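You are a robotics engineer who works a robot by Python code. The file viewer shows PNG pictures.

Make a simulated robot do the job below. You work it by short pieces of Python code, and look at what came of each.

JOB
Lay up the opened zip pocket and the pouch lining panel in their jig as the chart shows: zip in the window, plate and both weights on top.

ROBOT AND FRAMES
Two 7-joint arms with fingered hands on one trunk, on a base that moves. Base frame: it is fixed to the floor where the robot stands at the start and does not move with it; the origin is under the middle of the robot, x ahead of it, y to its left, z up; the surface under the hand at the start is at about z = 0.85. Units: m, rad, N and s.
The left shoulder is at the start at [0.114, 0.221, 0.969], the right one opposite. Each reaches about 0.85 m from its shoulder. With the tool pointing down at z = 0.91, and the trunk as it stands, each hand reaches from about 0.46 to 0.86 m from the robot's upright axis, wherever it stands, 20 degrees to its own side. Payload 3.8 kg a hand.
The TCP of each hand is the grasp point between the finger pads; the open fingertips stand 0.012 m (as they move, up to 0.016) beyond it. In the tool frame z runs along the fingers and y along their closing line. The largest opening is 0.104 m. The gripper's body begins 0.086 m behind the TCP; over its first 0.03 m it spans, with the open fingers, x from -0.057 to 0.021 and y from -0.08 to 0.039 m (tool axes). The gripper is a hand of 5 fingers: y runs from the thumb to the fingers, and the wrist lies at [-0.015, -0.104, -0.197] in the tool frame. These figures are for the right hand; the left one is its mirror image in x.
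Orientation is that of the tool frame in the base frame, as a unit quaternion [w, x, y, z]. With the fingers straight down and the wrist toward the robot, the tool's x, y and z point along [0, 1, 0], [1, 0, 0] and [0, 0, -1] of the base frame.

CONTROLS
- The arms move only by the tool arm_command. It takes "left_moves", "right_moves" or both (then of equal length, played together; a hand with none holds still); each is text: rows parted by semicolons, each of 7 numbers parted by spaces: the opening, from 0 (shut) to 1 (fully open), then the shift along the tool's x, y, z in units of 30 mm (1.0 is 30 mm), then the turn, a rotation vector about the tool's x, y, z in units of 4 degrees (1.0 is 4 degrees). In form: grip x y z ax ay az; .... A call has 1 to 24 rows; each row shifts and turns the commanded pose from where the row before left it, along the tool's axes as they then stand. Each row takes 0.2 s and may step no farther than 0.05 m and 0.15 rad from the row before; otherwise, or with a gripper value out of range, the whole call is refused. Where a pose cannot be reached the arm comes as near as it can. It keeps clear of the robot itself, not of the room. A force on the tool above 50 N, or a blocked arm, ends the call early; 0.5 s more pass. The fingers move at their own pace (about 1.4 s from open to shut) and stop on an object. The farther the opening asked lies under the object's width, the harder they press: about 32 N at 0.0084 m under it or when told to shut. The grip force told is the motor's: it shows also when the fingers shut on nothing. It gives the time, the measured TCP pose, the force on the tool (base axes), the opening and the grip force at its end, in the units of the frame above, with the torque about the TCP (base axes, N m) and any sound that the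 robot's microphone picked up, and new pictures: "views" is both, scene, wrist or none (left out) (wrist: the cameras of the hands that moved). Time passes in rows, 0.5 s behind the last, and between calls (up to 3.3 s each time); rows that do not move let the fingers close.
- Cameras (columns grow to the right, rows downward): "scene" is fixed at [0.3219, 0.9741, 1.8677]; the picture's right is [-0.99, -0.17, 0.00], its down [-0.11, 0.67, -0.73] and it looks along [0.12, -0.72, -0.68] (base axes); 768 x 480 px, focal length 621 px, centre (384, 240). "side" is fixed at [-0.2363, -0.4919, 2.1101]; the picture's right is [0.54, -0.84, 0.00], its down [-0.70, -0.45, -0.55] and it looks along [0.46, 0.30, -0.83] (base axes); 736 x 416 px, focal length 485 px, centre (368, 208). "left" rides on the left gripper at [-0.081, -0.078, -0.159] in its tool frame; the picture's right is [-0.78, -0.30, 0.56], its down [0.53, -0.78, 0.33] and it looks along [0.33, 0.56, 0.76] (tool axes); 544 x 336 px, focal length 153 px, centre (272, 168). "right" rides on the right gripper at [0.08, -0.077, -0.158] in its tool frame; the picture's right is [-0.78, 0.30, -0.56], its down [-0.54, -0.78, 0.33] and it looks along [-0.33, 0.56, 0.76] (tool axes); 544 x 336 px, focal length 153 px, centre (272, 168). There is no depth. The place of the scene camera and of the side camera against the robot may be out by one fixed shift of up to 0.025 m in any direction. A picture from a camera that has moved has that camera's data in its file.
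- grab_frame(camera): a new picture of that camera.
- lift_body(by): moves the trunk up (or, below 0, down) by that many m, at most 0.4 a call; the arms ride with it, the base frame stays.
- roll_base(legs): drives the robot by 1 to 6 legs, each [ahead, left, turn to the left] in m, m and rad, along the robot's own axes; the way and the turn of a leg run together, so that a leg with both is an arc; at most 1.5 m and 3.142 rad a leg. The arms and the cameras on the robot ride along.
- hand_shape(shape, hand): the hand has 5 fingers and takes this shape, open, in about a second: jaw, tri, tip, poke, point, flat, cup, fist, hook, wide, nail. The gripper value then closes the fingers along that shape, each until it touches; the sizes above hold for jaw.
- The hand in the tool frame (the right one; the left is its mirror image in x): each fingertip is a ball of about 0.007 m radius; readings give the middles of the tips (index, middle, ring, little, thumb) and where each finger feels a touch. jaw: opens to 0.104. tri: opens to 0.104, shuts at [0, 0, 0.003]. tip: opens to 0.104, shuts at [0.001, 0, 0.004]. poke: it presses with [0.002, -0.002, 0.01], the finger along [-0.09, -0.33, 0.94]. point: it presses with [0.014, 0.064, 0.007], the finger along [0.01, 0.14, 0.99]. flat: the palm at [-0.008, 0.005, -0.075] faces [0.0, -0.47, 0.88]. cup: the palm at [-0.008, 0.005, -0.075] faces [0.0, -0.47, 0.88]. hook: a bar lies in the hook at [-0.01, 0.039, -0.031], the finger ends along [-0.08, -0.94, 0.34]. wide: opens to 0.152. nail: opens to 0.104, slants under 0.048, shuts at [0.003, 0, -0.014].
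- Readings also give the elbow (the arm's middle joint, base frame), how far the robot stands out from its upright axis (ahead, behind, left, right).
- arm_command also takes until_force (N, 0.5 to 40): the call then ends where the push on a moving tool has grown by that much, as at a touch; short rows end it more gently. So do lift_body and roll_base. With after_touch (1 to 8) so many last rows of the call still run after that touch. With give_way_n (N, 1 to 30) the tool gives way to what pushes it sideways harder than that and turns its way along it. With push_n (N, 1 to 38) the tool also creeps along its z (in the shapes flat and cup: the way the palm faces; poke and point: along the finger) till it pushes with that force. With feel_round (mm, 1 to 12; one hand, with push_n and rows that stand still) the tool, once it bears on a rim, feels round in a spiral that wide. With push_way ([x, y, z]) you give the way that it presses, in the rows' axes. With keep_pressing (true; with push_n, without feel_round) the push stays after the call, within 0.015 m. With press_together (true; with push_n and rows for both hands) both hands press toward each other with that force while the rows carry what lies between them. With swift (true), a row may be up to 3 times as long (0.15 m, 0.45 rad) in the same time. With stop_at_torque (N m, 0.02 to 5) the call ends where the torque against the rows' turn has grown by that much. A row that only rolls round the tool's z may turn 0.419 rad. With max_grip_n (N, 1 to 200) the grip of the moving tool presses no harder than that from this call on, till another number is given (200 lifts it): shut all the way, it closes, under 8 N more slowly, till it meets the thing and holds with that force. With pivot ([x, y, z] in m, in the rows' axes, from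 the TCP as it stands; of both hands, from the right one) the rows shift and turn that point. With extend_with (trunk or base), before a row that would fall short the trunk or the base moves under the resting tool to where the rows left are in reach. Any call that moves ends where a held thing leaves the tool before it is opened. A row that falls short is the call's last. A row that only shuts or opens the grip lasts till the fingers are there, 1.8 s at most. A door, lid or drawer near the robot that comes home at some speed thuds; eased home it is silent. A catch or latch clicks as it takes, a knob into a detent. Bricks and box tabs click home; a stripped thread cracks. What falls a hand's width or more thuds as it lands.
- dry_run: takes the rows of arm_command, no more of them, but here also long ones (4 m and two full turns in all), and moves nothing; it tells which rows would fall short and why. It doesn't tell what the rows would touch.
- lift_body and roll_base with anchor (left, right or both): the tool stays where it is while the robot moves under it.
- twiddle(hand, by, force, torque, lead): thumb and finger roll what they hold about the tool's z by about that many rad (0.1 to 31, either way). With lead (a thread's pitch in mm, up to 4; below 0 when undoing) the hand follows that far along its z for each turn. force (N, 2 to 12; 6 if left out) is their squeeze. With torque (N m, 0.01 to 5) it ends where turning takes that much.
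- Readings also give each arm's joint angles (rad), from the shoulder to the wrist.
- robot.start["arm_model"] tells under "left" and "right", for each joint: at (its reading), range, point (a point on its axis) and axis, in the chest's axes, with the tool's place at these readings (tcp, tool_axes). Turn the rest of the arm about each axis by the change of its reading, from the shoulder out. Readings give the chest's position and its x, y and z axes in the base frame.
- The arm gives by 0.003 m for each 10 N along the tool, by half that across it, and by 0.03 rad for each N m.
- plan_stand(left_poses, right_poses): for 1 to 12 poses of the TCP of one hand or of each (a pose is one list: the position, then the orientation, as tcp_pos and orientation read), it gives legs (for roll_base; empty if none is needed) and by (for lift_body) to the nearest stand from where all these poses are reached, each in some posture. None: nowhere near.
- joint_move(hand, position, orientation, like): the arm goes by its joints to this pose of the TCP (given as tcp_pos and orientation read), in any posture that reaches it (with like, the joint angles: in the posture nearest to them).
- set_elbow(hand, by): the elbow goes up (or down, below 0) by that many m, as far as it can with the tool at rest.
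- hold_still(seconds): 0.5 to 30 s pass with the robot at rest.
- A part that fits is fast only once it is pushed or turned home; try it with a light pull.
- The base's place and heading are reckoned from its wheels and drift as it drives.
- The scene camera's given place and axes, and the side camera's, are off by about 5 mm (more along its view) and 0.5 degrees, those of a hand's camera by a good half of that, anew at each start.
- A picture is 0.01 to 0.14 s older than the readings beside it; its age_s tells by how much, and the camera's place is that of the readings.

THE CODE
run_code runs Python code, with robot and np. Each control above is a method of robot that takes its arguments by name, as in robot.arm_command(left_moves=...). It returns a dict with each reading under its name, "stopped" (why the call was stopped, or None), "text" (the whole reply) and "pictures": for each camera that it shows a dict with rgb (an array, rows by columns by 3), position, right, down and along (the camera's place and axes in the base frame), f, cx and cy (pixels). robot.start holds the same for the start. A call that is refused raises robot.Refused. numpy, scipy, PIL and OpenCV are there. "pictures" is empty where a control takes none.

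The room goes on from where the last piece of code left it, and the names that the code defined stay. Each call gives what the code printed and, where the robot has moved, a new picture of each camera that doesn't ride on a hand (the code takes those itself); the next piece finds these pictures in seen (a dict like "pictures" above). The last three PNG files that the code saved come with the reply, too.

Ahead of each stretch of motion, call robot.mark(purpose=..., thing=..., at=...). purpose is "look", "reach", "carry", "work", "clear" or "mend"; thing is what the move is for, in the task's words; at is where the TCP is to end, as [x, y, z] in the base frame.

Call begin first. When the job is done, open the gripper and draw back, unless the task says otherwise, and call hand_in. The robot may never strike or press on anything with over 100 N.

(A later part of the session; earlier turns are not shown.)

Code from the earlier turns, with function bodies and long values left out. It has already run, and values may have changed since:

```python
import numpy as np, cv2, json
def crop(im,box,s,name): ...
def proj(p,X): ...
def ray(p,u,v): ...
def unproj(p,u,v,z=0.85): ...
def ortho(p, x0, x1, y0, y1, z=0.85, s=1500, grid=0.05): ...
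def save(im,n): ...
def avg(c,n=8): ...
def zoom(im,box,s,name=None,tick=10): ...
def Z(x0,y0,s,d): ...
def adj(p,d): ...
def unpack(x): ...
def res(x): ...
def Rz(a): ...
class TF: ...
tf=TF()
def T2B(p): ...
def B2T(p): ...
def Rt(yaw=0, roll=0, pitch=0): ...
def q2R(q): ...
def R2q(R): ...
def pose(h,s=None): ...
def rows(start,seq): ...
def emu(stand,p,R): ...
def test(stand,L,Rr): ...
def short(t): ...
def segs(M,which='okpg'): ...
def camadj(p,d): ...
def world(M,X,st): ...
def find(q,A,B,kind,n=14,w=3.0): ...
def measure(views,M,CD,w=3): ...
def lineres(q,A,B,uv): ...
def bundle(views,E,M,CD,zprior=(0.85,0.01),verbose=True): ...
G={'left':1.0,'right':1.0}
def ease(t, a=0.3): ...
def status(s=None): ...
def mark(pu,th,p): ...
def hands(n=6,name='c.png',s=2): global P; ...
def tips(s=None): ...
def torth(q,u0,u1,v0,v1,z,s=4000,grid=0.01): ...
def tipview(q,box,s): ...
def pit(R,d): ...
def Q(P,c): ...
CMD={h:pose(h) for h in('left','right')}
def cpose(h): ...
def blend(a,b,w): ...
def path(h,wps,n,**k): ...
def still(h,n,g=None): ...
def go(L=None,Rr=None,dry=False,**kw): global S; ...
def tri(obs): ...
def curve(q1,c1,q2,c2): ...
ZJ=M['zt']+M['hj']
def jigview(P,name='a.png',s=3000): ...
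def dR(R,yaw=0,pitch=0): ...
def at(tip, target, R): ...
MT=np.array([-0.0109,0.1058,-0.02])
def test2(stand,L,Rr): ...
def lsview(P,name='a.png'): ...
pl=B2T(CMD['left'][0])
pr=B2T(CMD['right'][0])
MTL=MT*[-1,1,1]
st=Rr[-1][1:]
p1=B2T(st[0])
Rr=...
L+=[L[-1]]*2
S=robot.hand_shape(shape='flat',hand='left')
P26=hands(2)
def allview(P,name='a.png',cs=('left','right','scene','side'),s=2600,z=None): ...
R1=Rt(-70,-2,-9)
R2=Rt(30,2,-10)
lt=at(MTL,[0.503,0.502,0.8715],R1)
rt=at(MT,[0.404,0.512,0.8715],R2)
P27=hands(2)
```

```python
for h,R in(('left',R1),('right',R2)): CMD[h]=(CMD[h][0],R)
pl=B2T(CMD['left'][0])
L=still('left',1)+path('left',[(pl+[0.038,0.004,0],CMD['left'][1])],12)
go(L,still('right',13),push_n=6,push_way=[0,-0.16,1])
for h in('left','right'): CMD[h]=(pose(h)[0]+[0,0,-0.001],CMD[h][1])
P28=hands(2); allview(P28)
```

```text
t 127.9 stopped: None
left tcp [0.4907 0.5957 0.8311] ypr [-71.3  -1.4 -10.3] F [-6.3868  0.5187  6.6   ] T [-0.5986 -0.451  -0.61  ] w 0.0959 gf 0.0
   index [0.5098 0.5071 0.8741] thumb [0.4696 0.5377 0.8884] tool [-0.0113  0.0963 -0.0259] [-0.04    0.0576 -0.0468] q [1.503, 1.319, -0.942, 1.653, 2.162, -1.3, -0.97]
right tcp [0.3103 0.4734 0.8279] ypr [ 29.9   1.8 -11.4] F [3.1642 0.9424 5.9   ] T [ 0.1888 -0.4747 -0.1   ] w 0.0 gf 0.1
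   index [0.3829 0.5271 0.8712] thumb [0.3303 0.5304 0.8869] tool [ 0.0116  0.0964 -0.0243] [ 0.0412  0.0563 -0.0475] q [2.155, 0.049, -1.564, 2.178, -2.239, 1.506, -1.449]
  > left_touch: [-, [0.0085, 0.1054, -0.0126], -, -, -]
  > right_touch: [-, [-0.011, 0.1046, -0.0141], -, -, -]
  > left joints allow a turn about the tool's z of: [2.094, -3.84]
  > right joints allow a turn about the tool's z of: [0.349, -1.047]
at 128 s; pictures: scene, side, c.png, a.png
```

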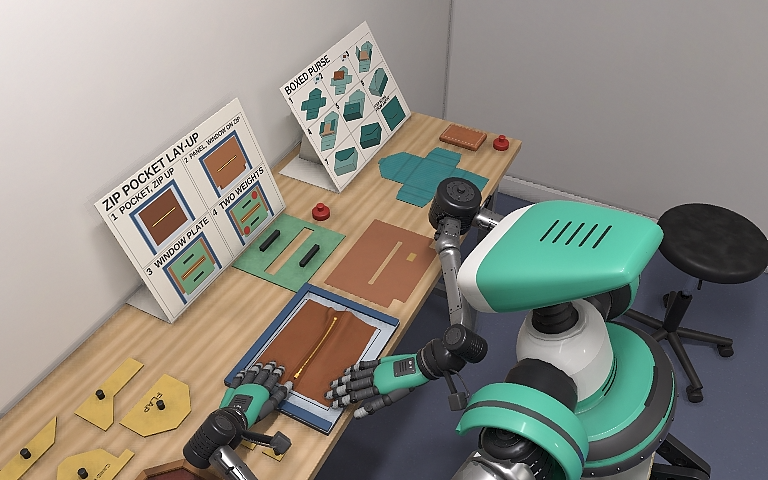

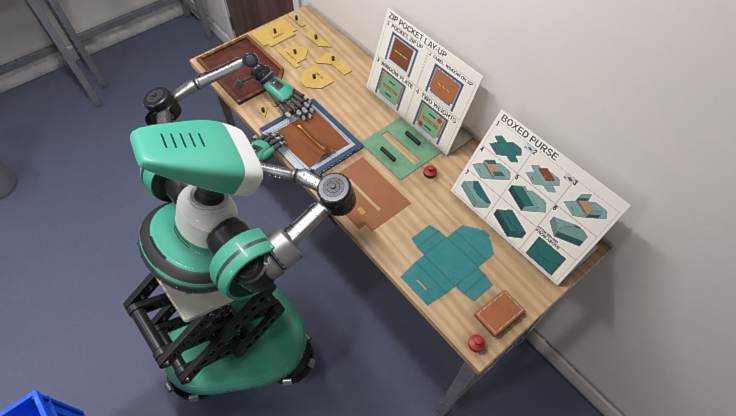

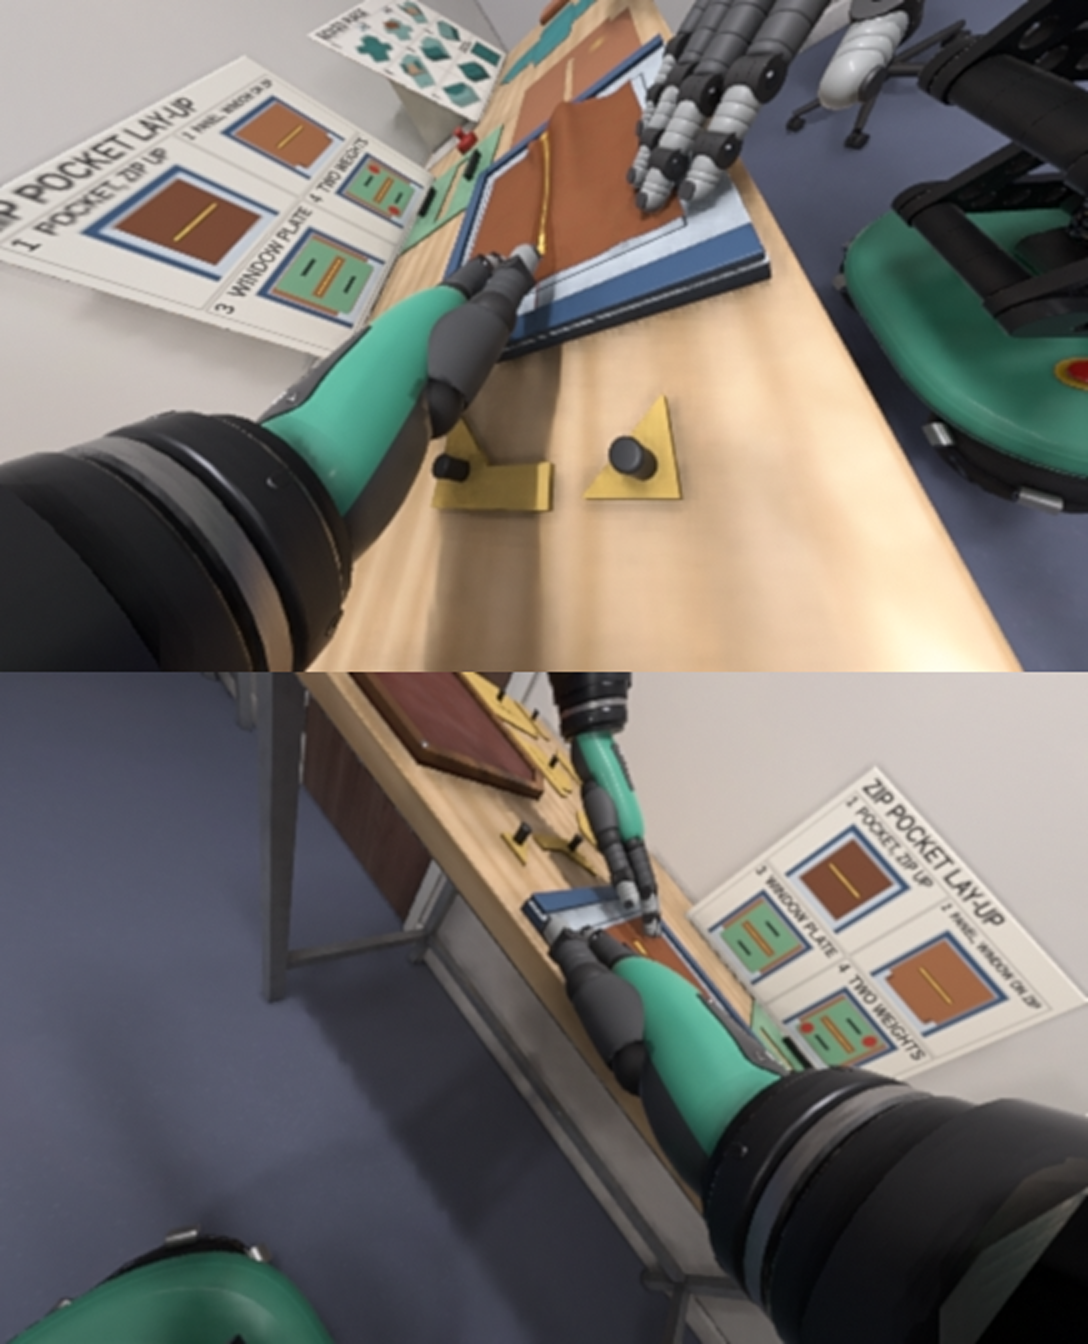

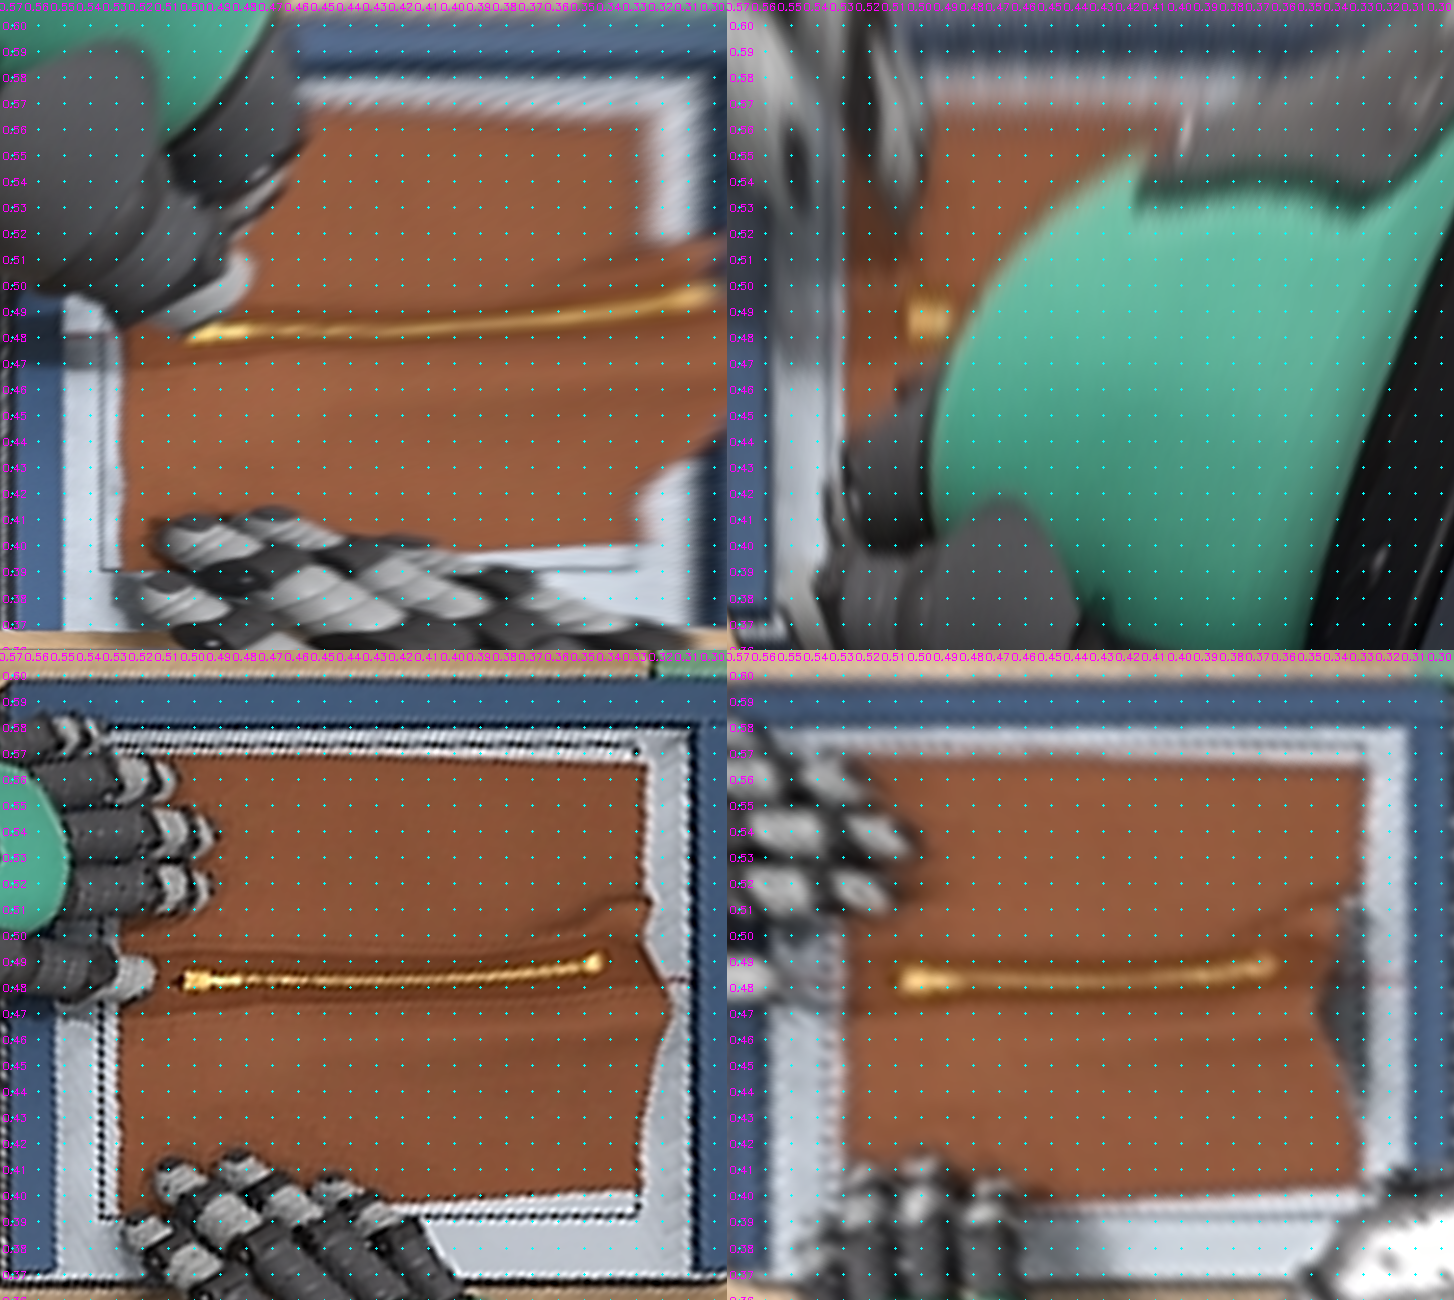

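```python
for h,R in(('left',R1),('right',R2)): CMD[h]=(CMD[h][0],R)
pl=B2T(CMD['left'][0]); pr=B2T(CMD['right'][0])
mark('work','zip pocket',pl+[-0.003,0.0065,0])
L=path('left',[(pl+[-0.003,0.0065,0.0004],R1)],6); Rr=path('right',[(pr+[0.0025,0.0068,0.0004],R2)],6)
go(L,Rr)
P29=hands(3); allview(P29,cs=('scene','side'),s=3000)
```

```text
t 129.6 stopped: None
left tcp [0.4892 0.6021 0.8311] ypr [-71.   -1.3  -9.7] F [-3.9569 -2.0476  4.5   ] T [-0.358  -0.3187 -0.46  ] w 0.0959 gf 0.1
   index [0.509  0.5132 0.8732] thumb [0.4686 0.5433 0.8879] tool [-0.0113  0.0963 -0.0259] [-0.04    0.0576 -0.0468] q [1.499, 1.332, -0.939, 1.651, 2.164, -1.309, -0.977]
right tcp [0.3118 0.4773 0.8288] ypr [ 29.5   1.9 -11.9] F [ 0.8789 -3.2905  7.2   ] T [ 0.416  -0.7155 -0.33  ] w 0.0 gf 0.0
   index [0.3845 0.5302 0.8727] thumb [0.3319 0.5338 0.8882] tool [ 0.0116  0.0964 -0.0243] [ 0.0412  0.0563 -0.0475] q [2.159, 0.031, -1.566, 2.159, -2.244, 1.51, -1.442]
  > left_touch: [-, [0.0123, 0.1042, -0.0142], -, -, -]
  > right_touch: [-, [-0.0125, 0.1043, -0.0121], -, -, -]
  > left joints allow a turn about the tool's z of: [2.094, -3.84]
  > right joints allow a turn about the tool's z of: [0.349, -1.047]
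at 130 s; pictures: scene, side, c.png, a.png
```

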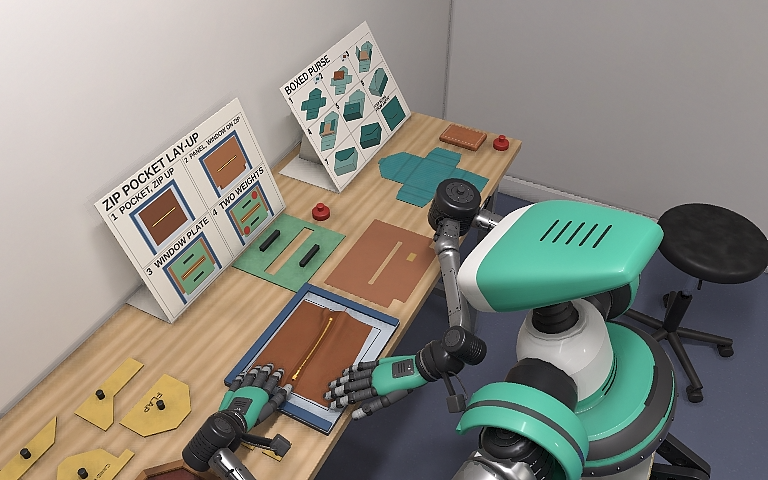

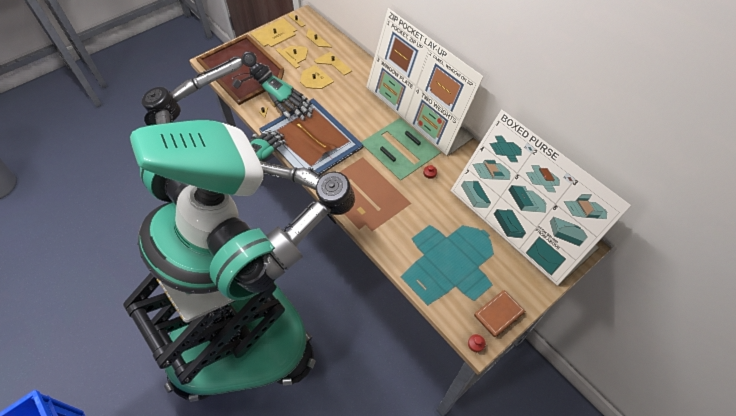

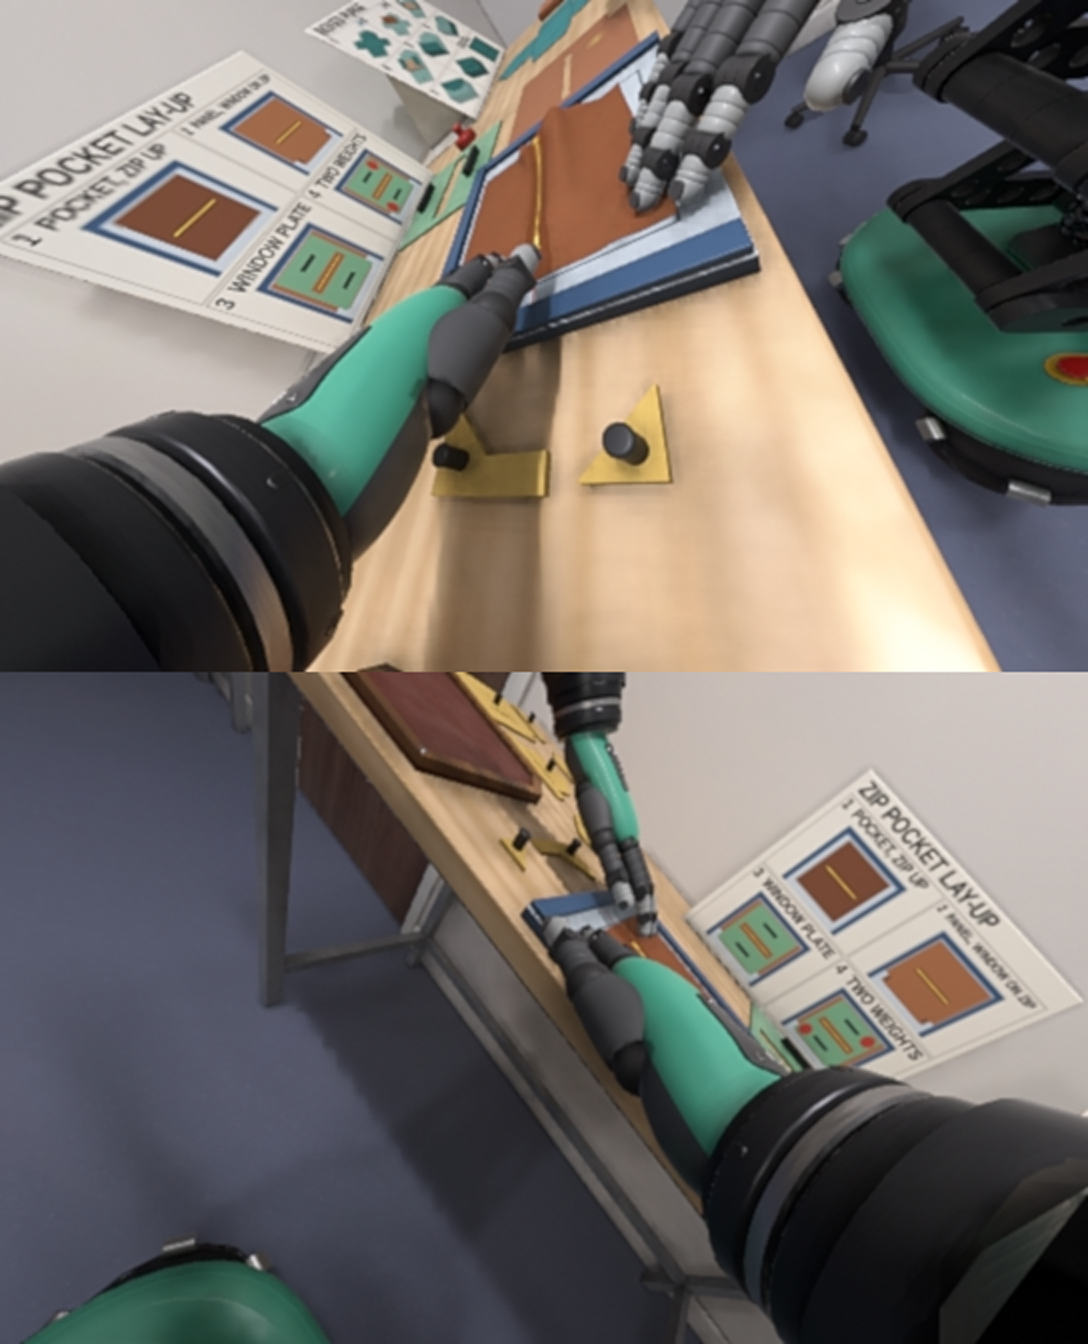

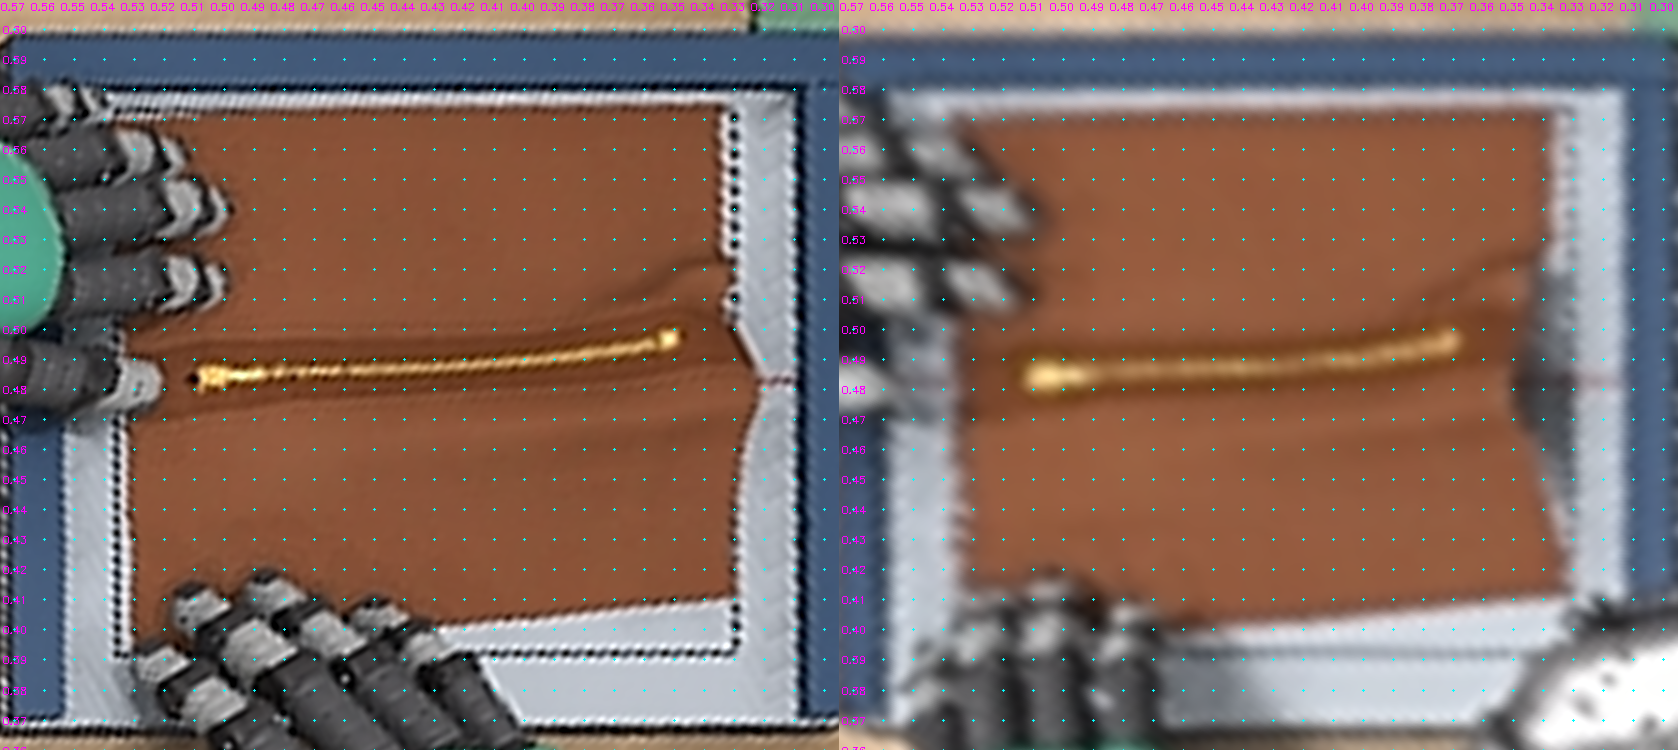

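```python
S=robot.hold_still(seconds=20)
pl=B2T(CMD['left'][0]); pr=B2T(CMD['right'][0])
R1b=Rt(-62,-2,-6); R2b=Rt(62,2,-6)
lh=at(MTL,[0.548,0.385,0.902],R1b); rh=at(MT,[0.432,0.372,0.90],R2b)
mark('work','zip pocket',rh)
L=path('left',[(pl+[-0.002,0,0.008],R1)],4,a=0.1); L+=path('left',[(pl+[-0.002,-0.01,0.03],R1),(lh,R1b)],12,start=L[-1][1:])
Rr=path('right',[(pr+[0,-0.001,0.008],R2)],4,a=0.1); Rr+=path('right',[(pr+[0.008,-0.012,0.03],Rt(33,2,-9)),(at(MT,[0.428,0.42,0.905],Rt(50,2,-7)),Rt(50,2,-7)),(rh,R2b)],12,start=Rr[-1][1:])
go(L,Rr,dry=True)
for nm,R,t,tp in(('L',R1b,lh,[[-0.04,0.0576,-0.0468],[-0.0113,0.0963,-0.0259]]),('R',R2b,rh,[[0.0412,0.0563,-0.0475],[-0.0322,0.0973,-0.0228],[-0.0109,0.1058,-0.02]])):
    print(nm,[t+Rz(-tf.th)@R@np.array(x) for x in tp])
```

```text
left max step 0.0198
right max step 0.029
every row is in reach
L [array([0.4799, 0.4063, 0.9254]), array([0.5238, 0.3836, 0.9076])]
R [array([0.3622, 0.3501, 0.924 ]), array([0.4467, 0.3543, 0.9012]), array([0.432, 0.372, 0.9  ])]
at 150 s; pictures: scene, side
```

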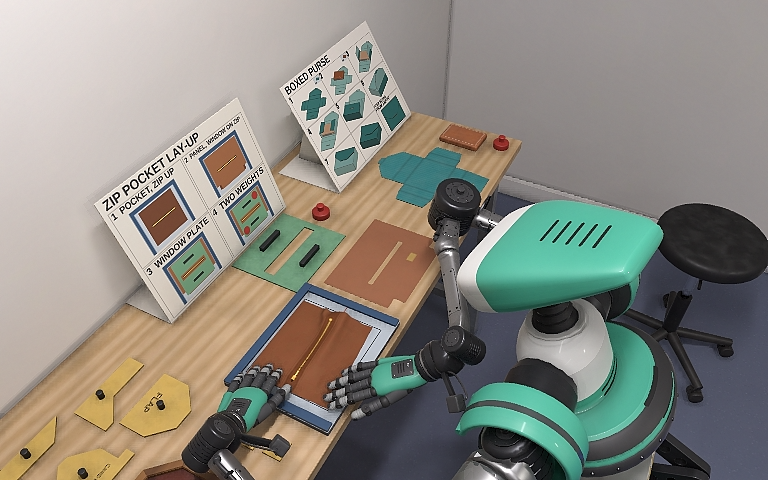

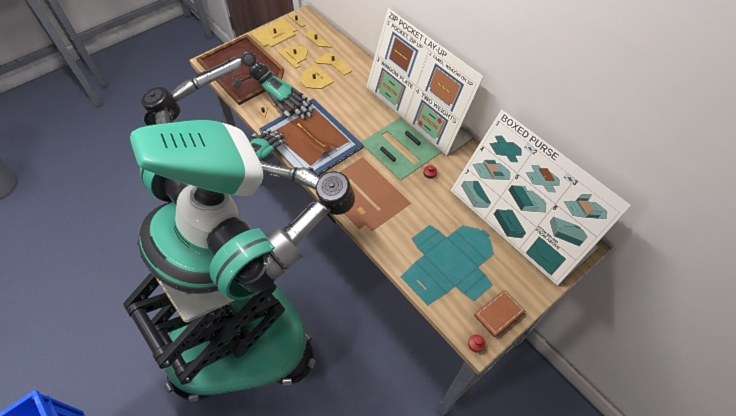

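```python
go(L,Rr)
P30=hands(3); allview(P30)
```

```text
t 153.2 stopped: None
left tcp [0.4935 0.4726 0.8682] ypr [-62.   -2.2  -6.1] F [0.2873 1.3592 1.    ] T [-0.0126  0.0063 -0.04  ] w 0.0959 gf 0.1
   index [0.5283 0.3858 0.9047] thumb [0.4845 0.4086 0.9224] tool [-0.0113  0.0963 -0.0259] [-0.04    0.0576 -0.0468] q [1.662, 1.131, -0.984, 1.885, 1.848, -1.218, -0.356]
right tcp [0.3715 0.2861 0.8683] ypr [61.9  1.9 -6.4] F [-0.696  -0.1251 -0.5   ] T [-0.0031  0.0095  0.02  ] w 0.0 gf 0.1
   index [0.4061 0.3731 0.9036] thumb [0.3606 0.3493 0.9231] tool [ 0.0116  0.0964 -0.0243] [ 0.0412  0.0563 -0.0475] q [1.984, 0.965, -1.309, 2.34, -1.58, 1.038, -2.766]
  > left joints allow a turn about the tool's z of: [2.618, -3.491]
  > right joints allow a turn about the tool's z of: [6.109, -0.175]
at 153 s; pictures: scene, side, c.png, a.png
```

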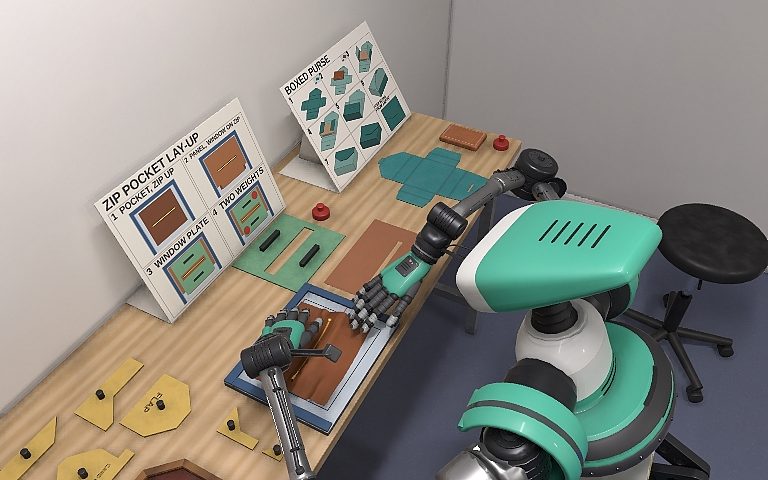

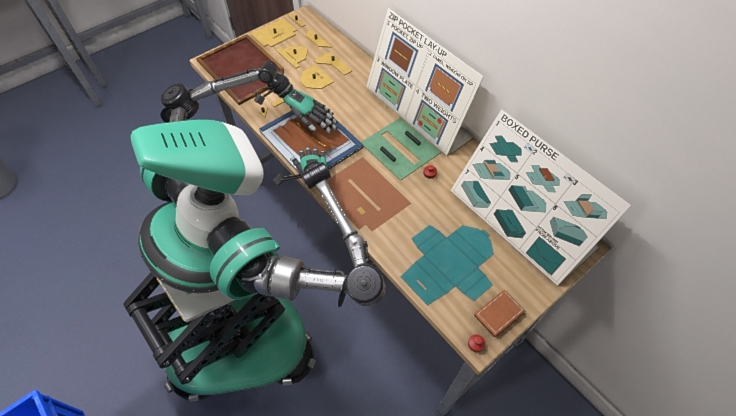

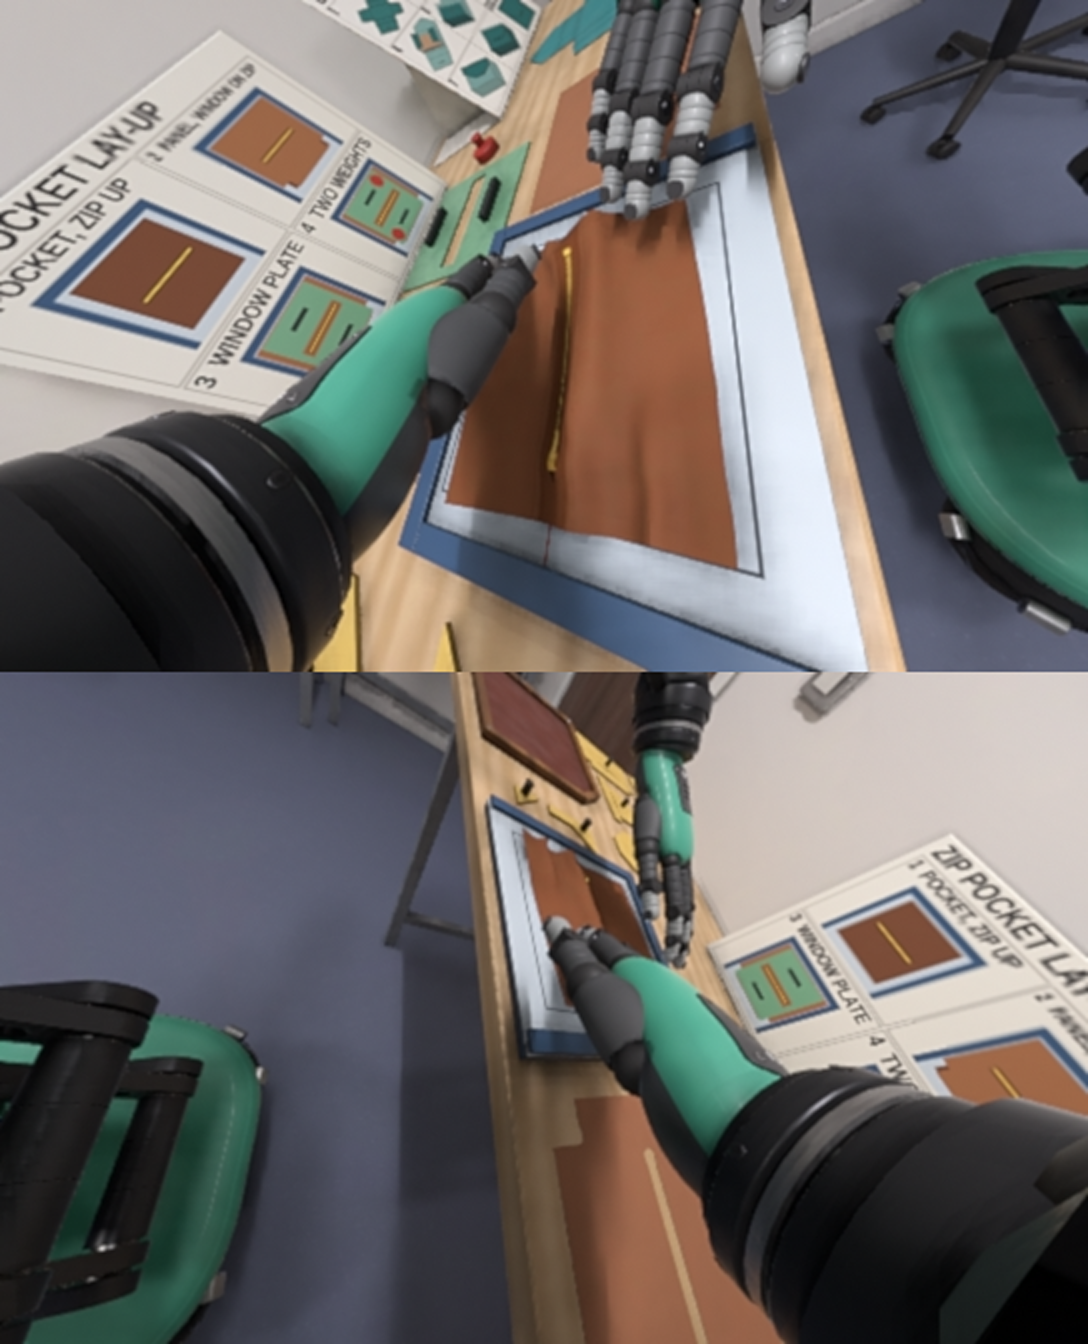

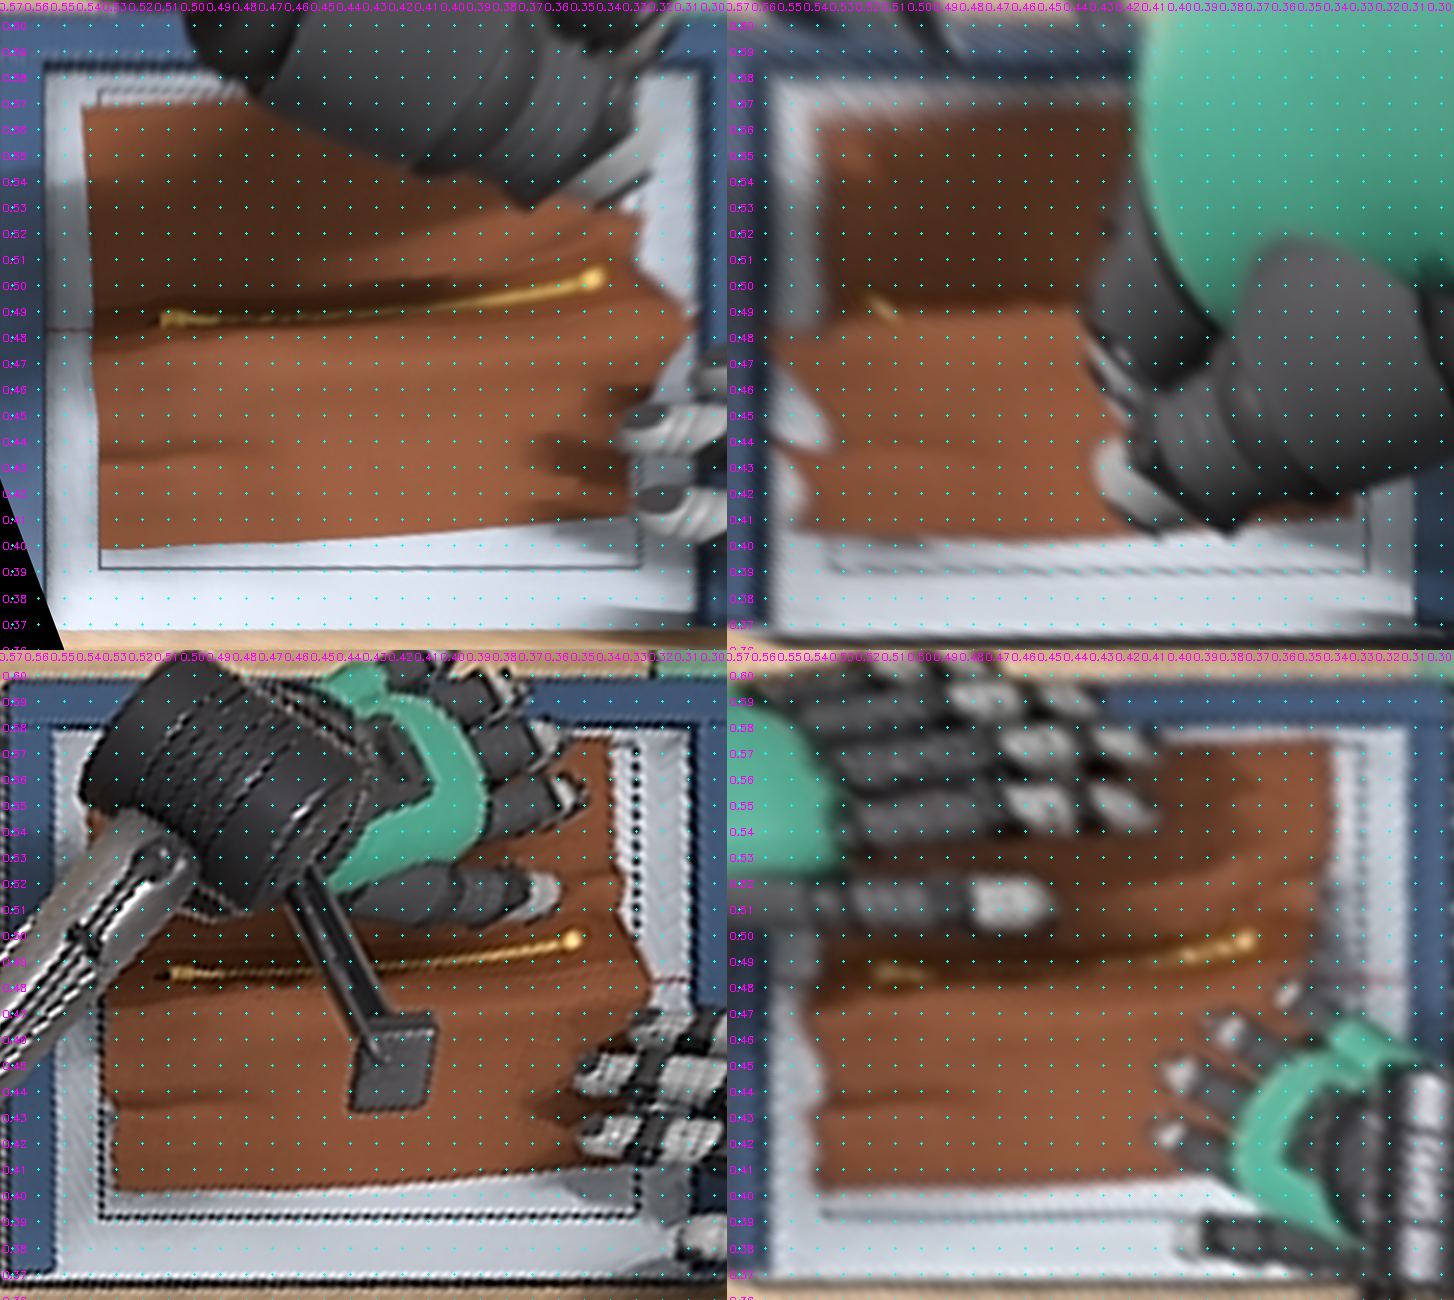

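```python
R1b=Rt(-62,-2,-7); R2b=Rt(62,2,-7)
lt=at(MTL,[0.549,0.366,0.871],R1b); rt=at(MT,[0.438,0.363,0.871],R2b)
mark('work','zip pocket',rt+[-0.02,-0.003,-0.003])
go(path('left',[(lt,R1b)],6),path('right',[(rt,R2b)],6))
go(still('left',6),still('right',6),push_n=4,push_way=[0,-0.12,1])
P31=hands(2)
for h,R in(('left',R1b),('right',R2b)): CMD[h]=(pose(h)[0]+[0,0,-0.001],R)
pl=B2T(CMD['left'][0]); pr=B2T(CMD['right'][0])
go(path('left',[(pl+[-0.002,-0.007,0],R1b)],9),path('right',[(pr+[-0.020,-0.003,0],R2b)],9),push_n=4,push_way=[0,-0.12,1])
P32=hands(3); allview(P32)
```

```text
t 154.9 stopped: None
left tcp [0.4922 0.4516 0.8362] ypr [-62.   -2.1  -7.2] F [ 0.6312 -0.6337  1.2   ] T [-0.1044 -0.0346 -0.02  ] w 0.0959 gf 0.1
   index [0.5267 0.3654 0.8743] thumb [0.4827 0.3885 0.8913] tool [-0.0113  0.0963 -0.0259] [-0.04    0.0576 -0.0468] q [1.59, 1.124, -1.012, 1.934, 1.789, -1.119, -0.339]
right tcp [0.3804 0.2774 0.8369] ypr [61.9  1.7 -7. ] F [-0.1892  0.2534  0.7   ] T [ 0.0789 -0.0792  0.    ] w 0.0 gf 0.0
   index [0.4148 0.3642 0.8731] thumb [0.3691 0.3402 0.8921] tool [ 0.0116  0.0964 -0.0243] [ 0.0412  0.0563 -0.0475] q [1.923, 1.012, -1.37, 2.353, -1.649, 0.963, -2.81]
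  > left joints allow a turn about the tool's z of: [2.618, -3.142]
  > right joints allow a turn about the tool's z of: [6.109, 0.0]
t 156.6 stopped: None
left tcp [0.492  0.4522 0.8334] ypr [-61.9  -1.9  -7.9] F [-0.3451  1.3605  3.4   ] T [-0.3451 -0.1985  0.06  ] w 0.0959 gf 0.0
   index [0.5264 0.3665 0.8726] thumb [0.4822 0.3896 0.889 ] tool [-0.0113  0.0963 -0.0259] [-0.04    0.0576 -0.0468] q [1.576, 1.133, -1.011, 1.941, 1.789, -1.1, -0.347]
right tcp [0.3781 0.2776 0.833 ] ypr [62.   1.8 -7.6] F [-1.4598 -2.5902  4.6   ] T [ 0.4422 -0.2855 -0.06  ] w 0.0 gf 0.1
   index [0.4121 0.3641 0.8702] thumb [0.3664 0.3399 0.8888] tool [ 0.0116  0.0964 -0.0243] [ 0.0412  0.0563 -0.0475] q [1.911, 1.023, -1.374, 2.363, -1.67, 0.946, -2.808]
  > left_mean force: [0.44, 0.62, 2.31]
  > left_touch: [-, [0.0113, 0.1073, -0.0137], -, -, -]
  > right_mean force: [-0.43, -0.5, 2.13]
  > right_touch: [-, [-0.0116, 0.1069, -0.0146], -, -, -]
  > left joints allow a turn about the tool's z of: [2.618, -3.142]
  > right joints allow a turn about the tool's z of: [6.109, 0.0]
t 159.0 stopped: None
left tcp [0.4902 0.4458 0.8347] ypr [-61.7  -2.1  -8. ] F [-0.7865  2.0571  4.2   ] T [-0.421  -0.2237  0.15  ] w 0.0959 gf 0.0
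   index [0.525  0.3603 0.8741] thumb [0.4807 0.3833 0.8905] tool [-0.0113  0.0963 -0.0259] [-0.04    0.0576 -0.0468] q [1.58, 1.126, -1.011, 1.957, 1.772, -1.094, -0.316]
right tcp [0.3602 0.2744 0.835 ] ypr [61.3  1.8 -7.9] F [4.2719 1.4145 4.5   ] T [ 0.4266 -0.1748 -0.34  ] w 0.0 gf 0.0
   index [0.3953 0.3603 0.8726] thumb [0.3493 0.3366 0.891 ] tool [ 0.0116  0.0964 -0.0243] [ 0.0412  0.0563 -0.0475] q [1.911, 1.059, -1.361, 2.433, -1.691, 0.951, -2.751]
  > left_touch: [-, [0.0122, 0.1041, -0.0126], -, -, -]
  > right_touch: [-, [-0.0117, 0.1064, -0.0137], -, -, -]
  > left joints allow a turn about the tool's z of: [2.793, -3.142]
  > right joints allow a turn about the tool's z of: [0.349, 0.0]
at 159 s; pictures: scene, side, c.png, a.png
```

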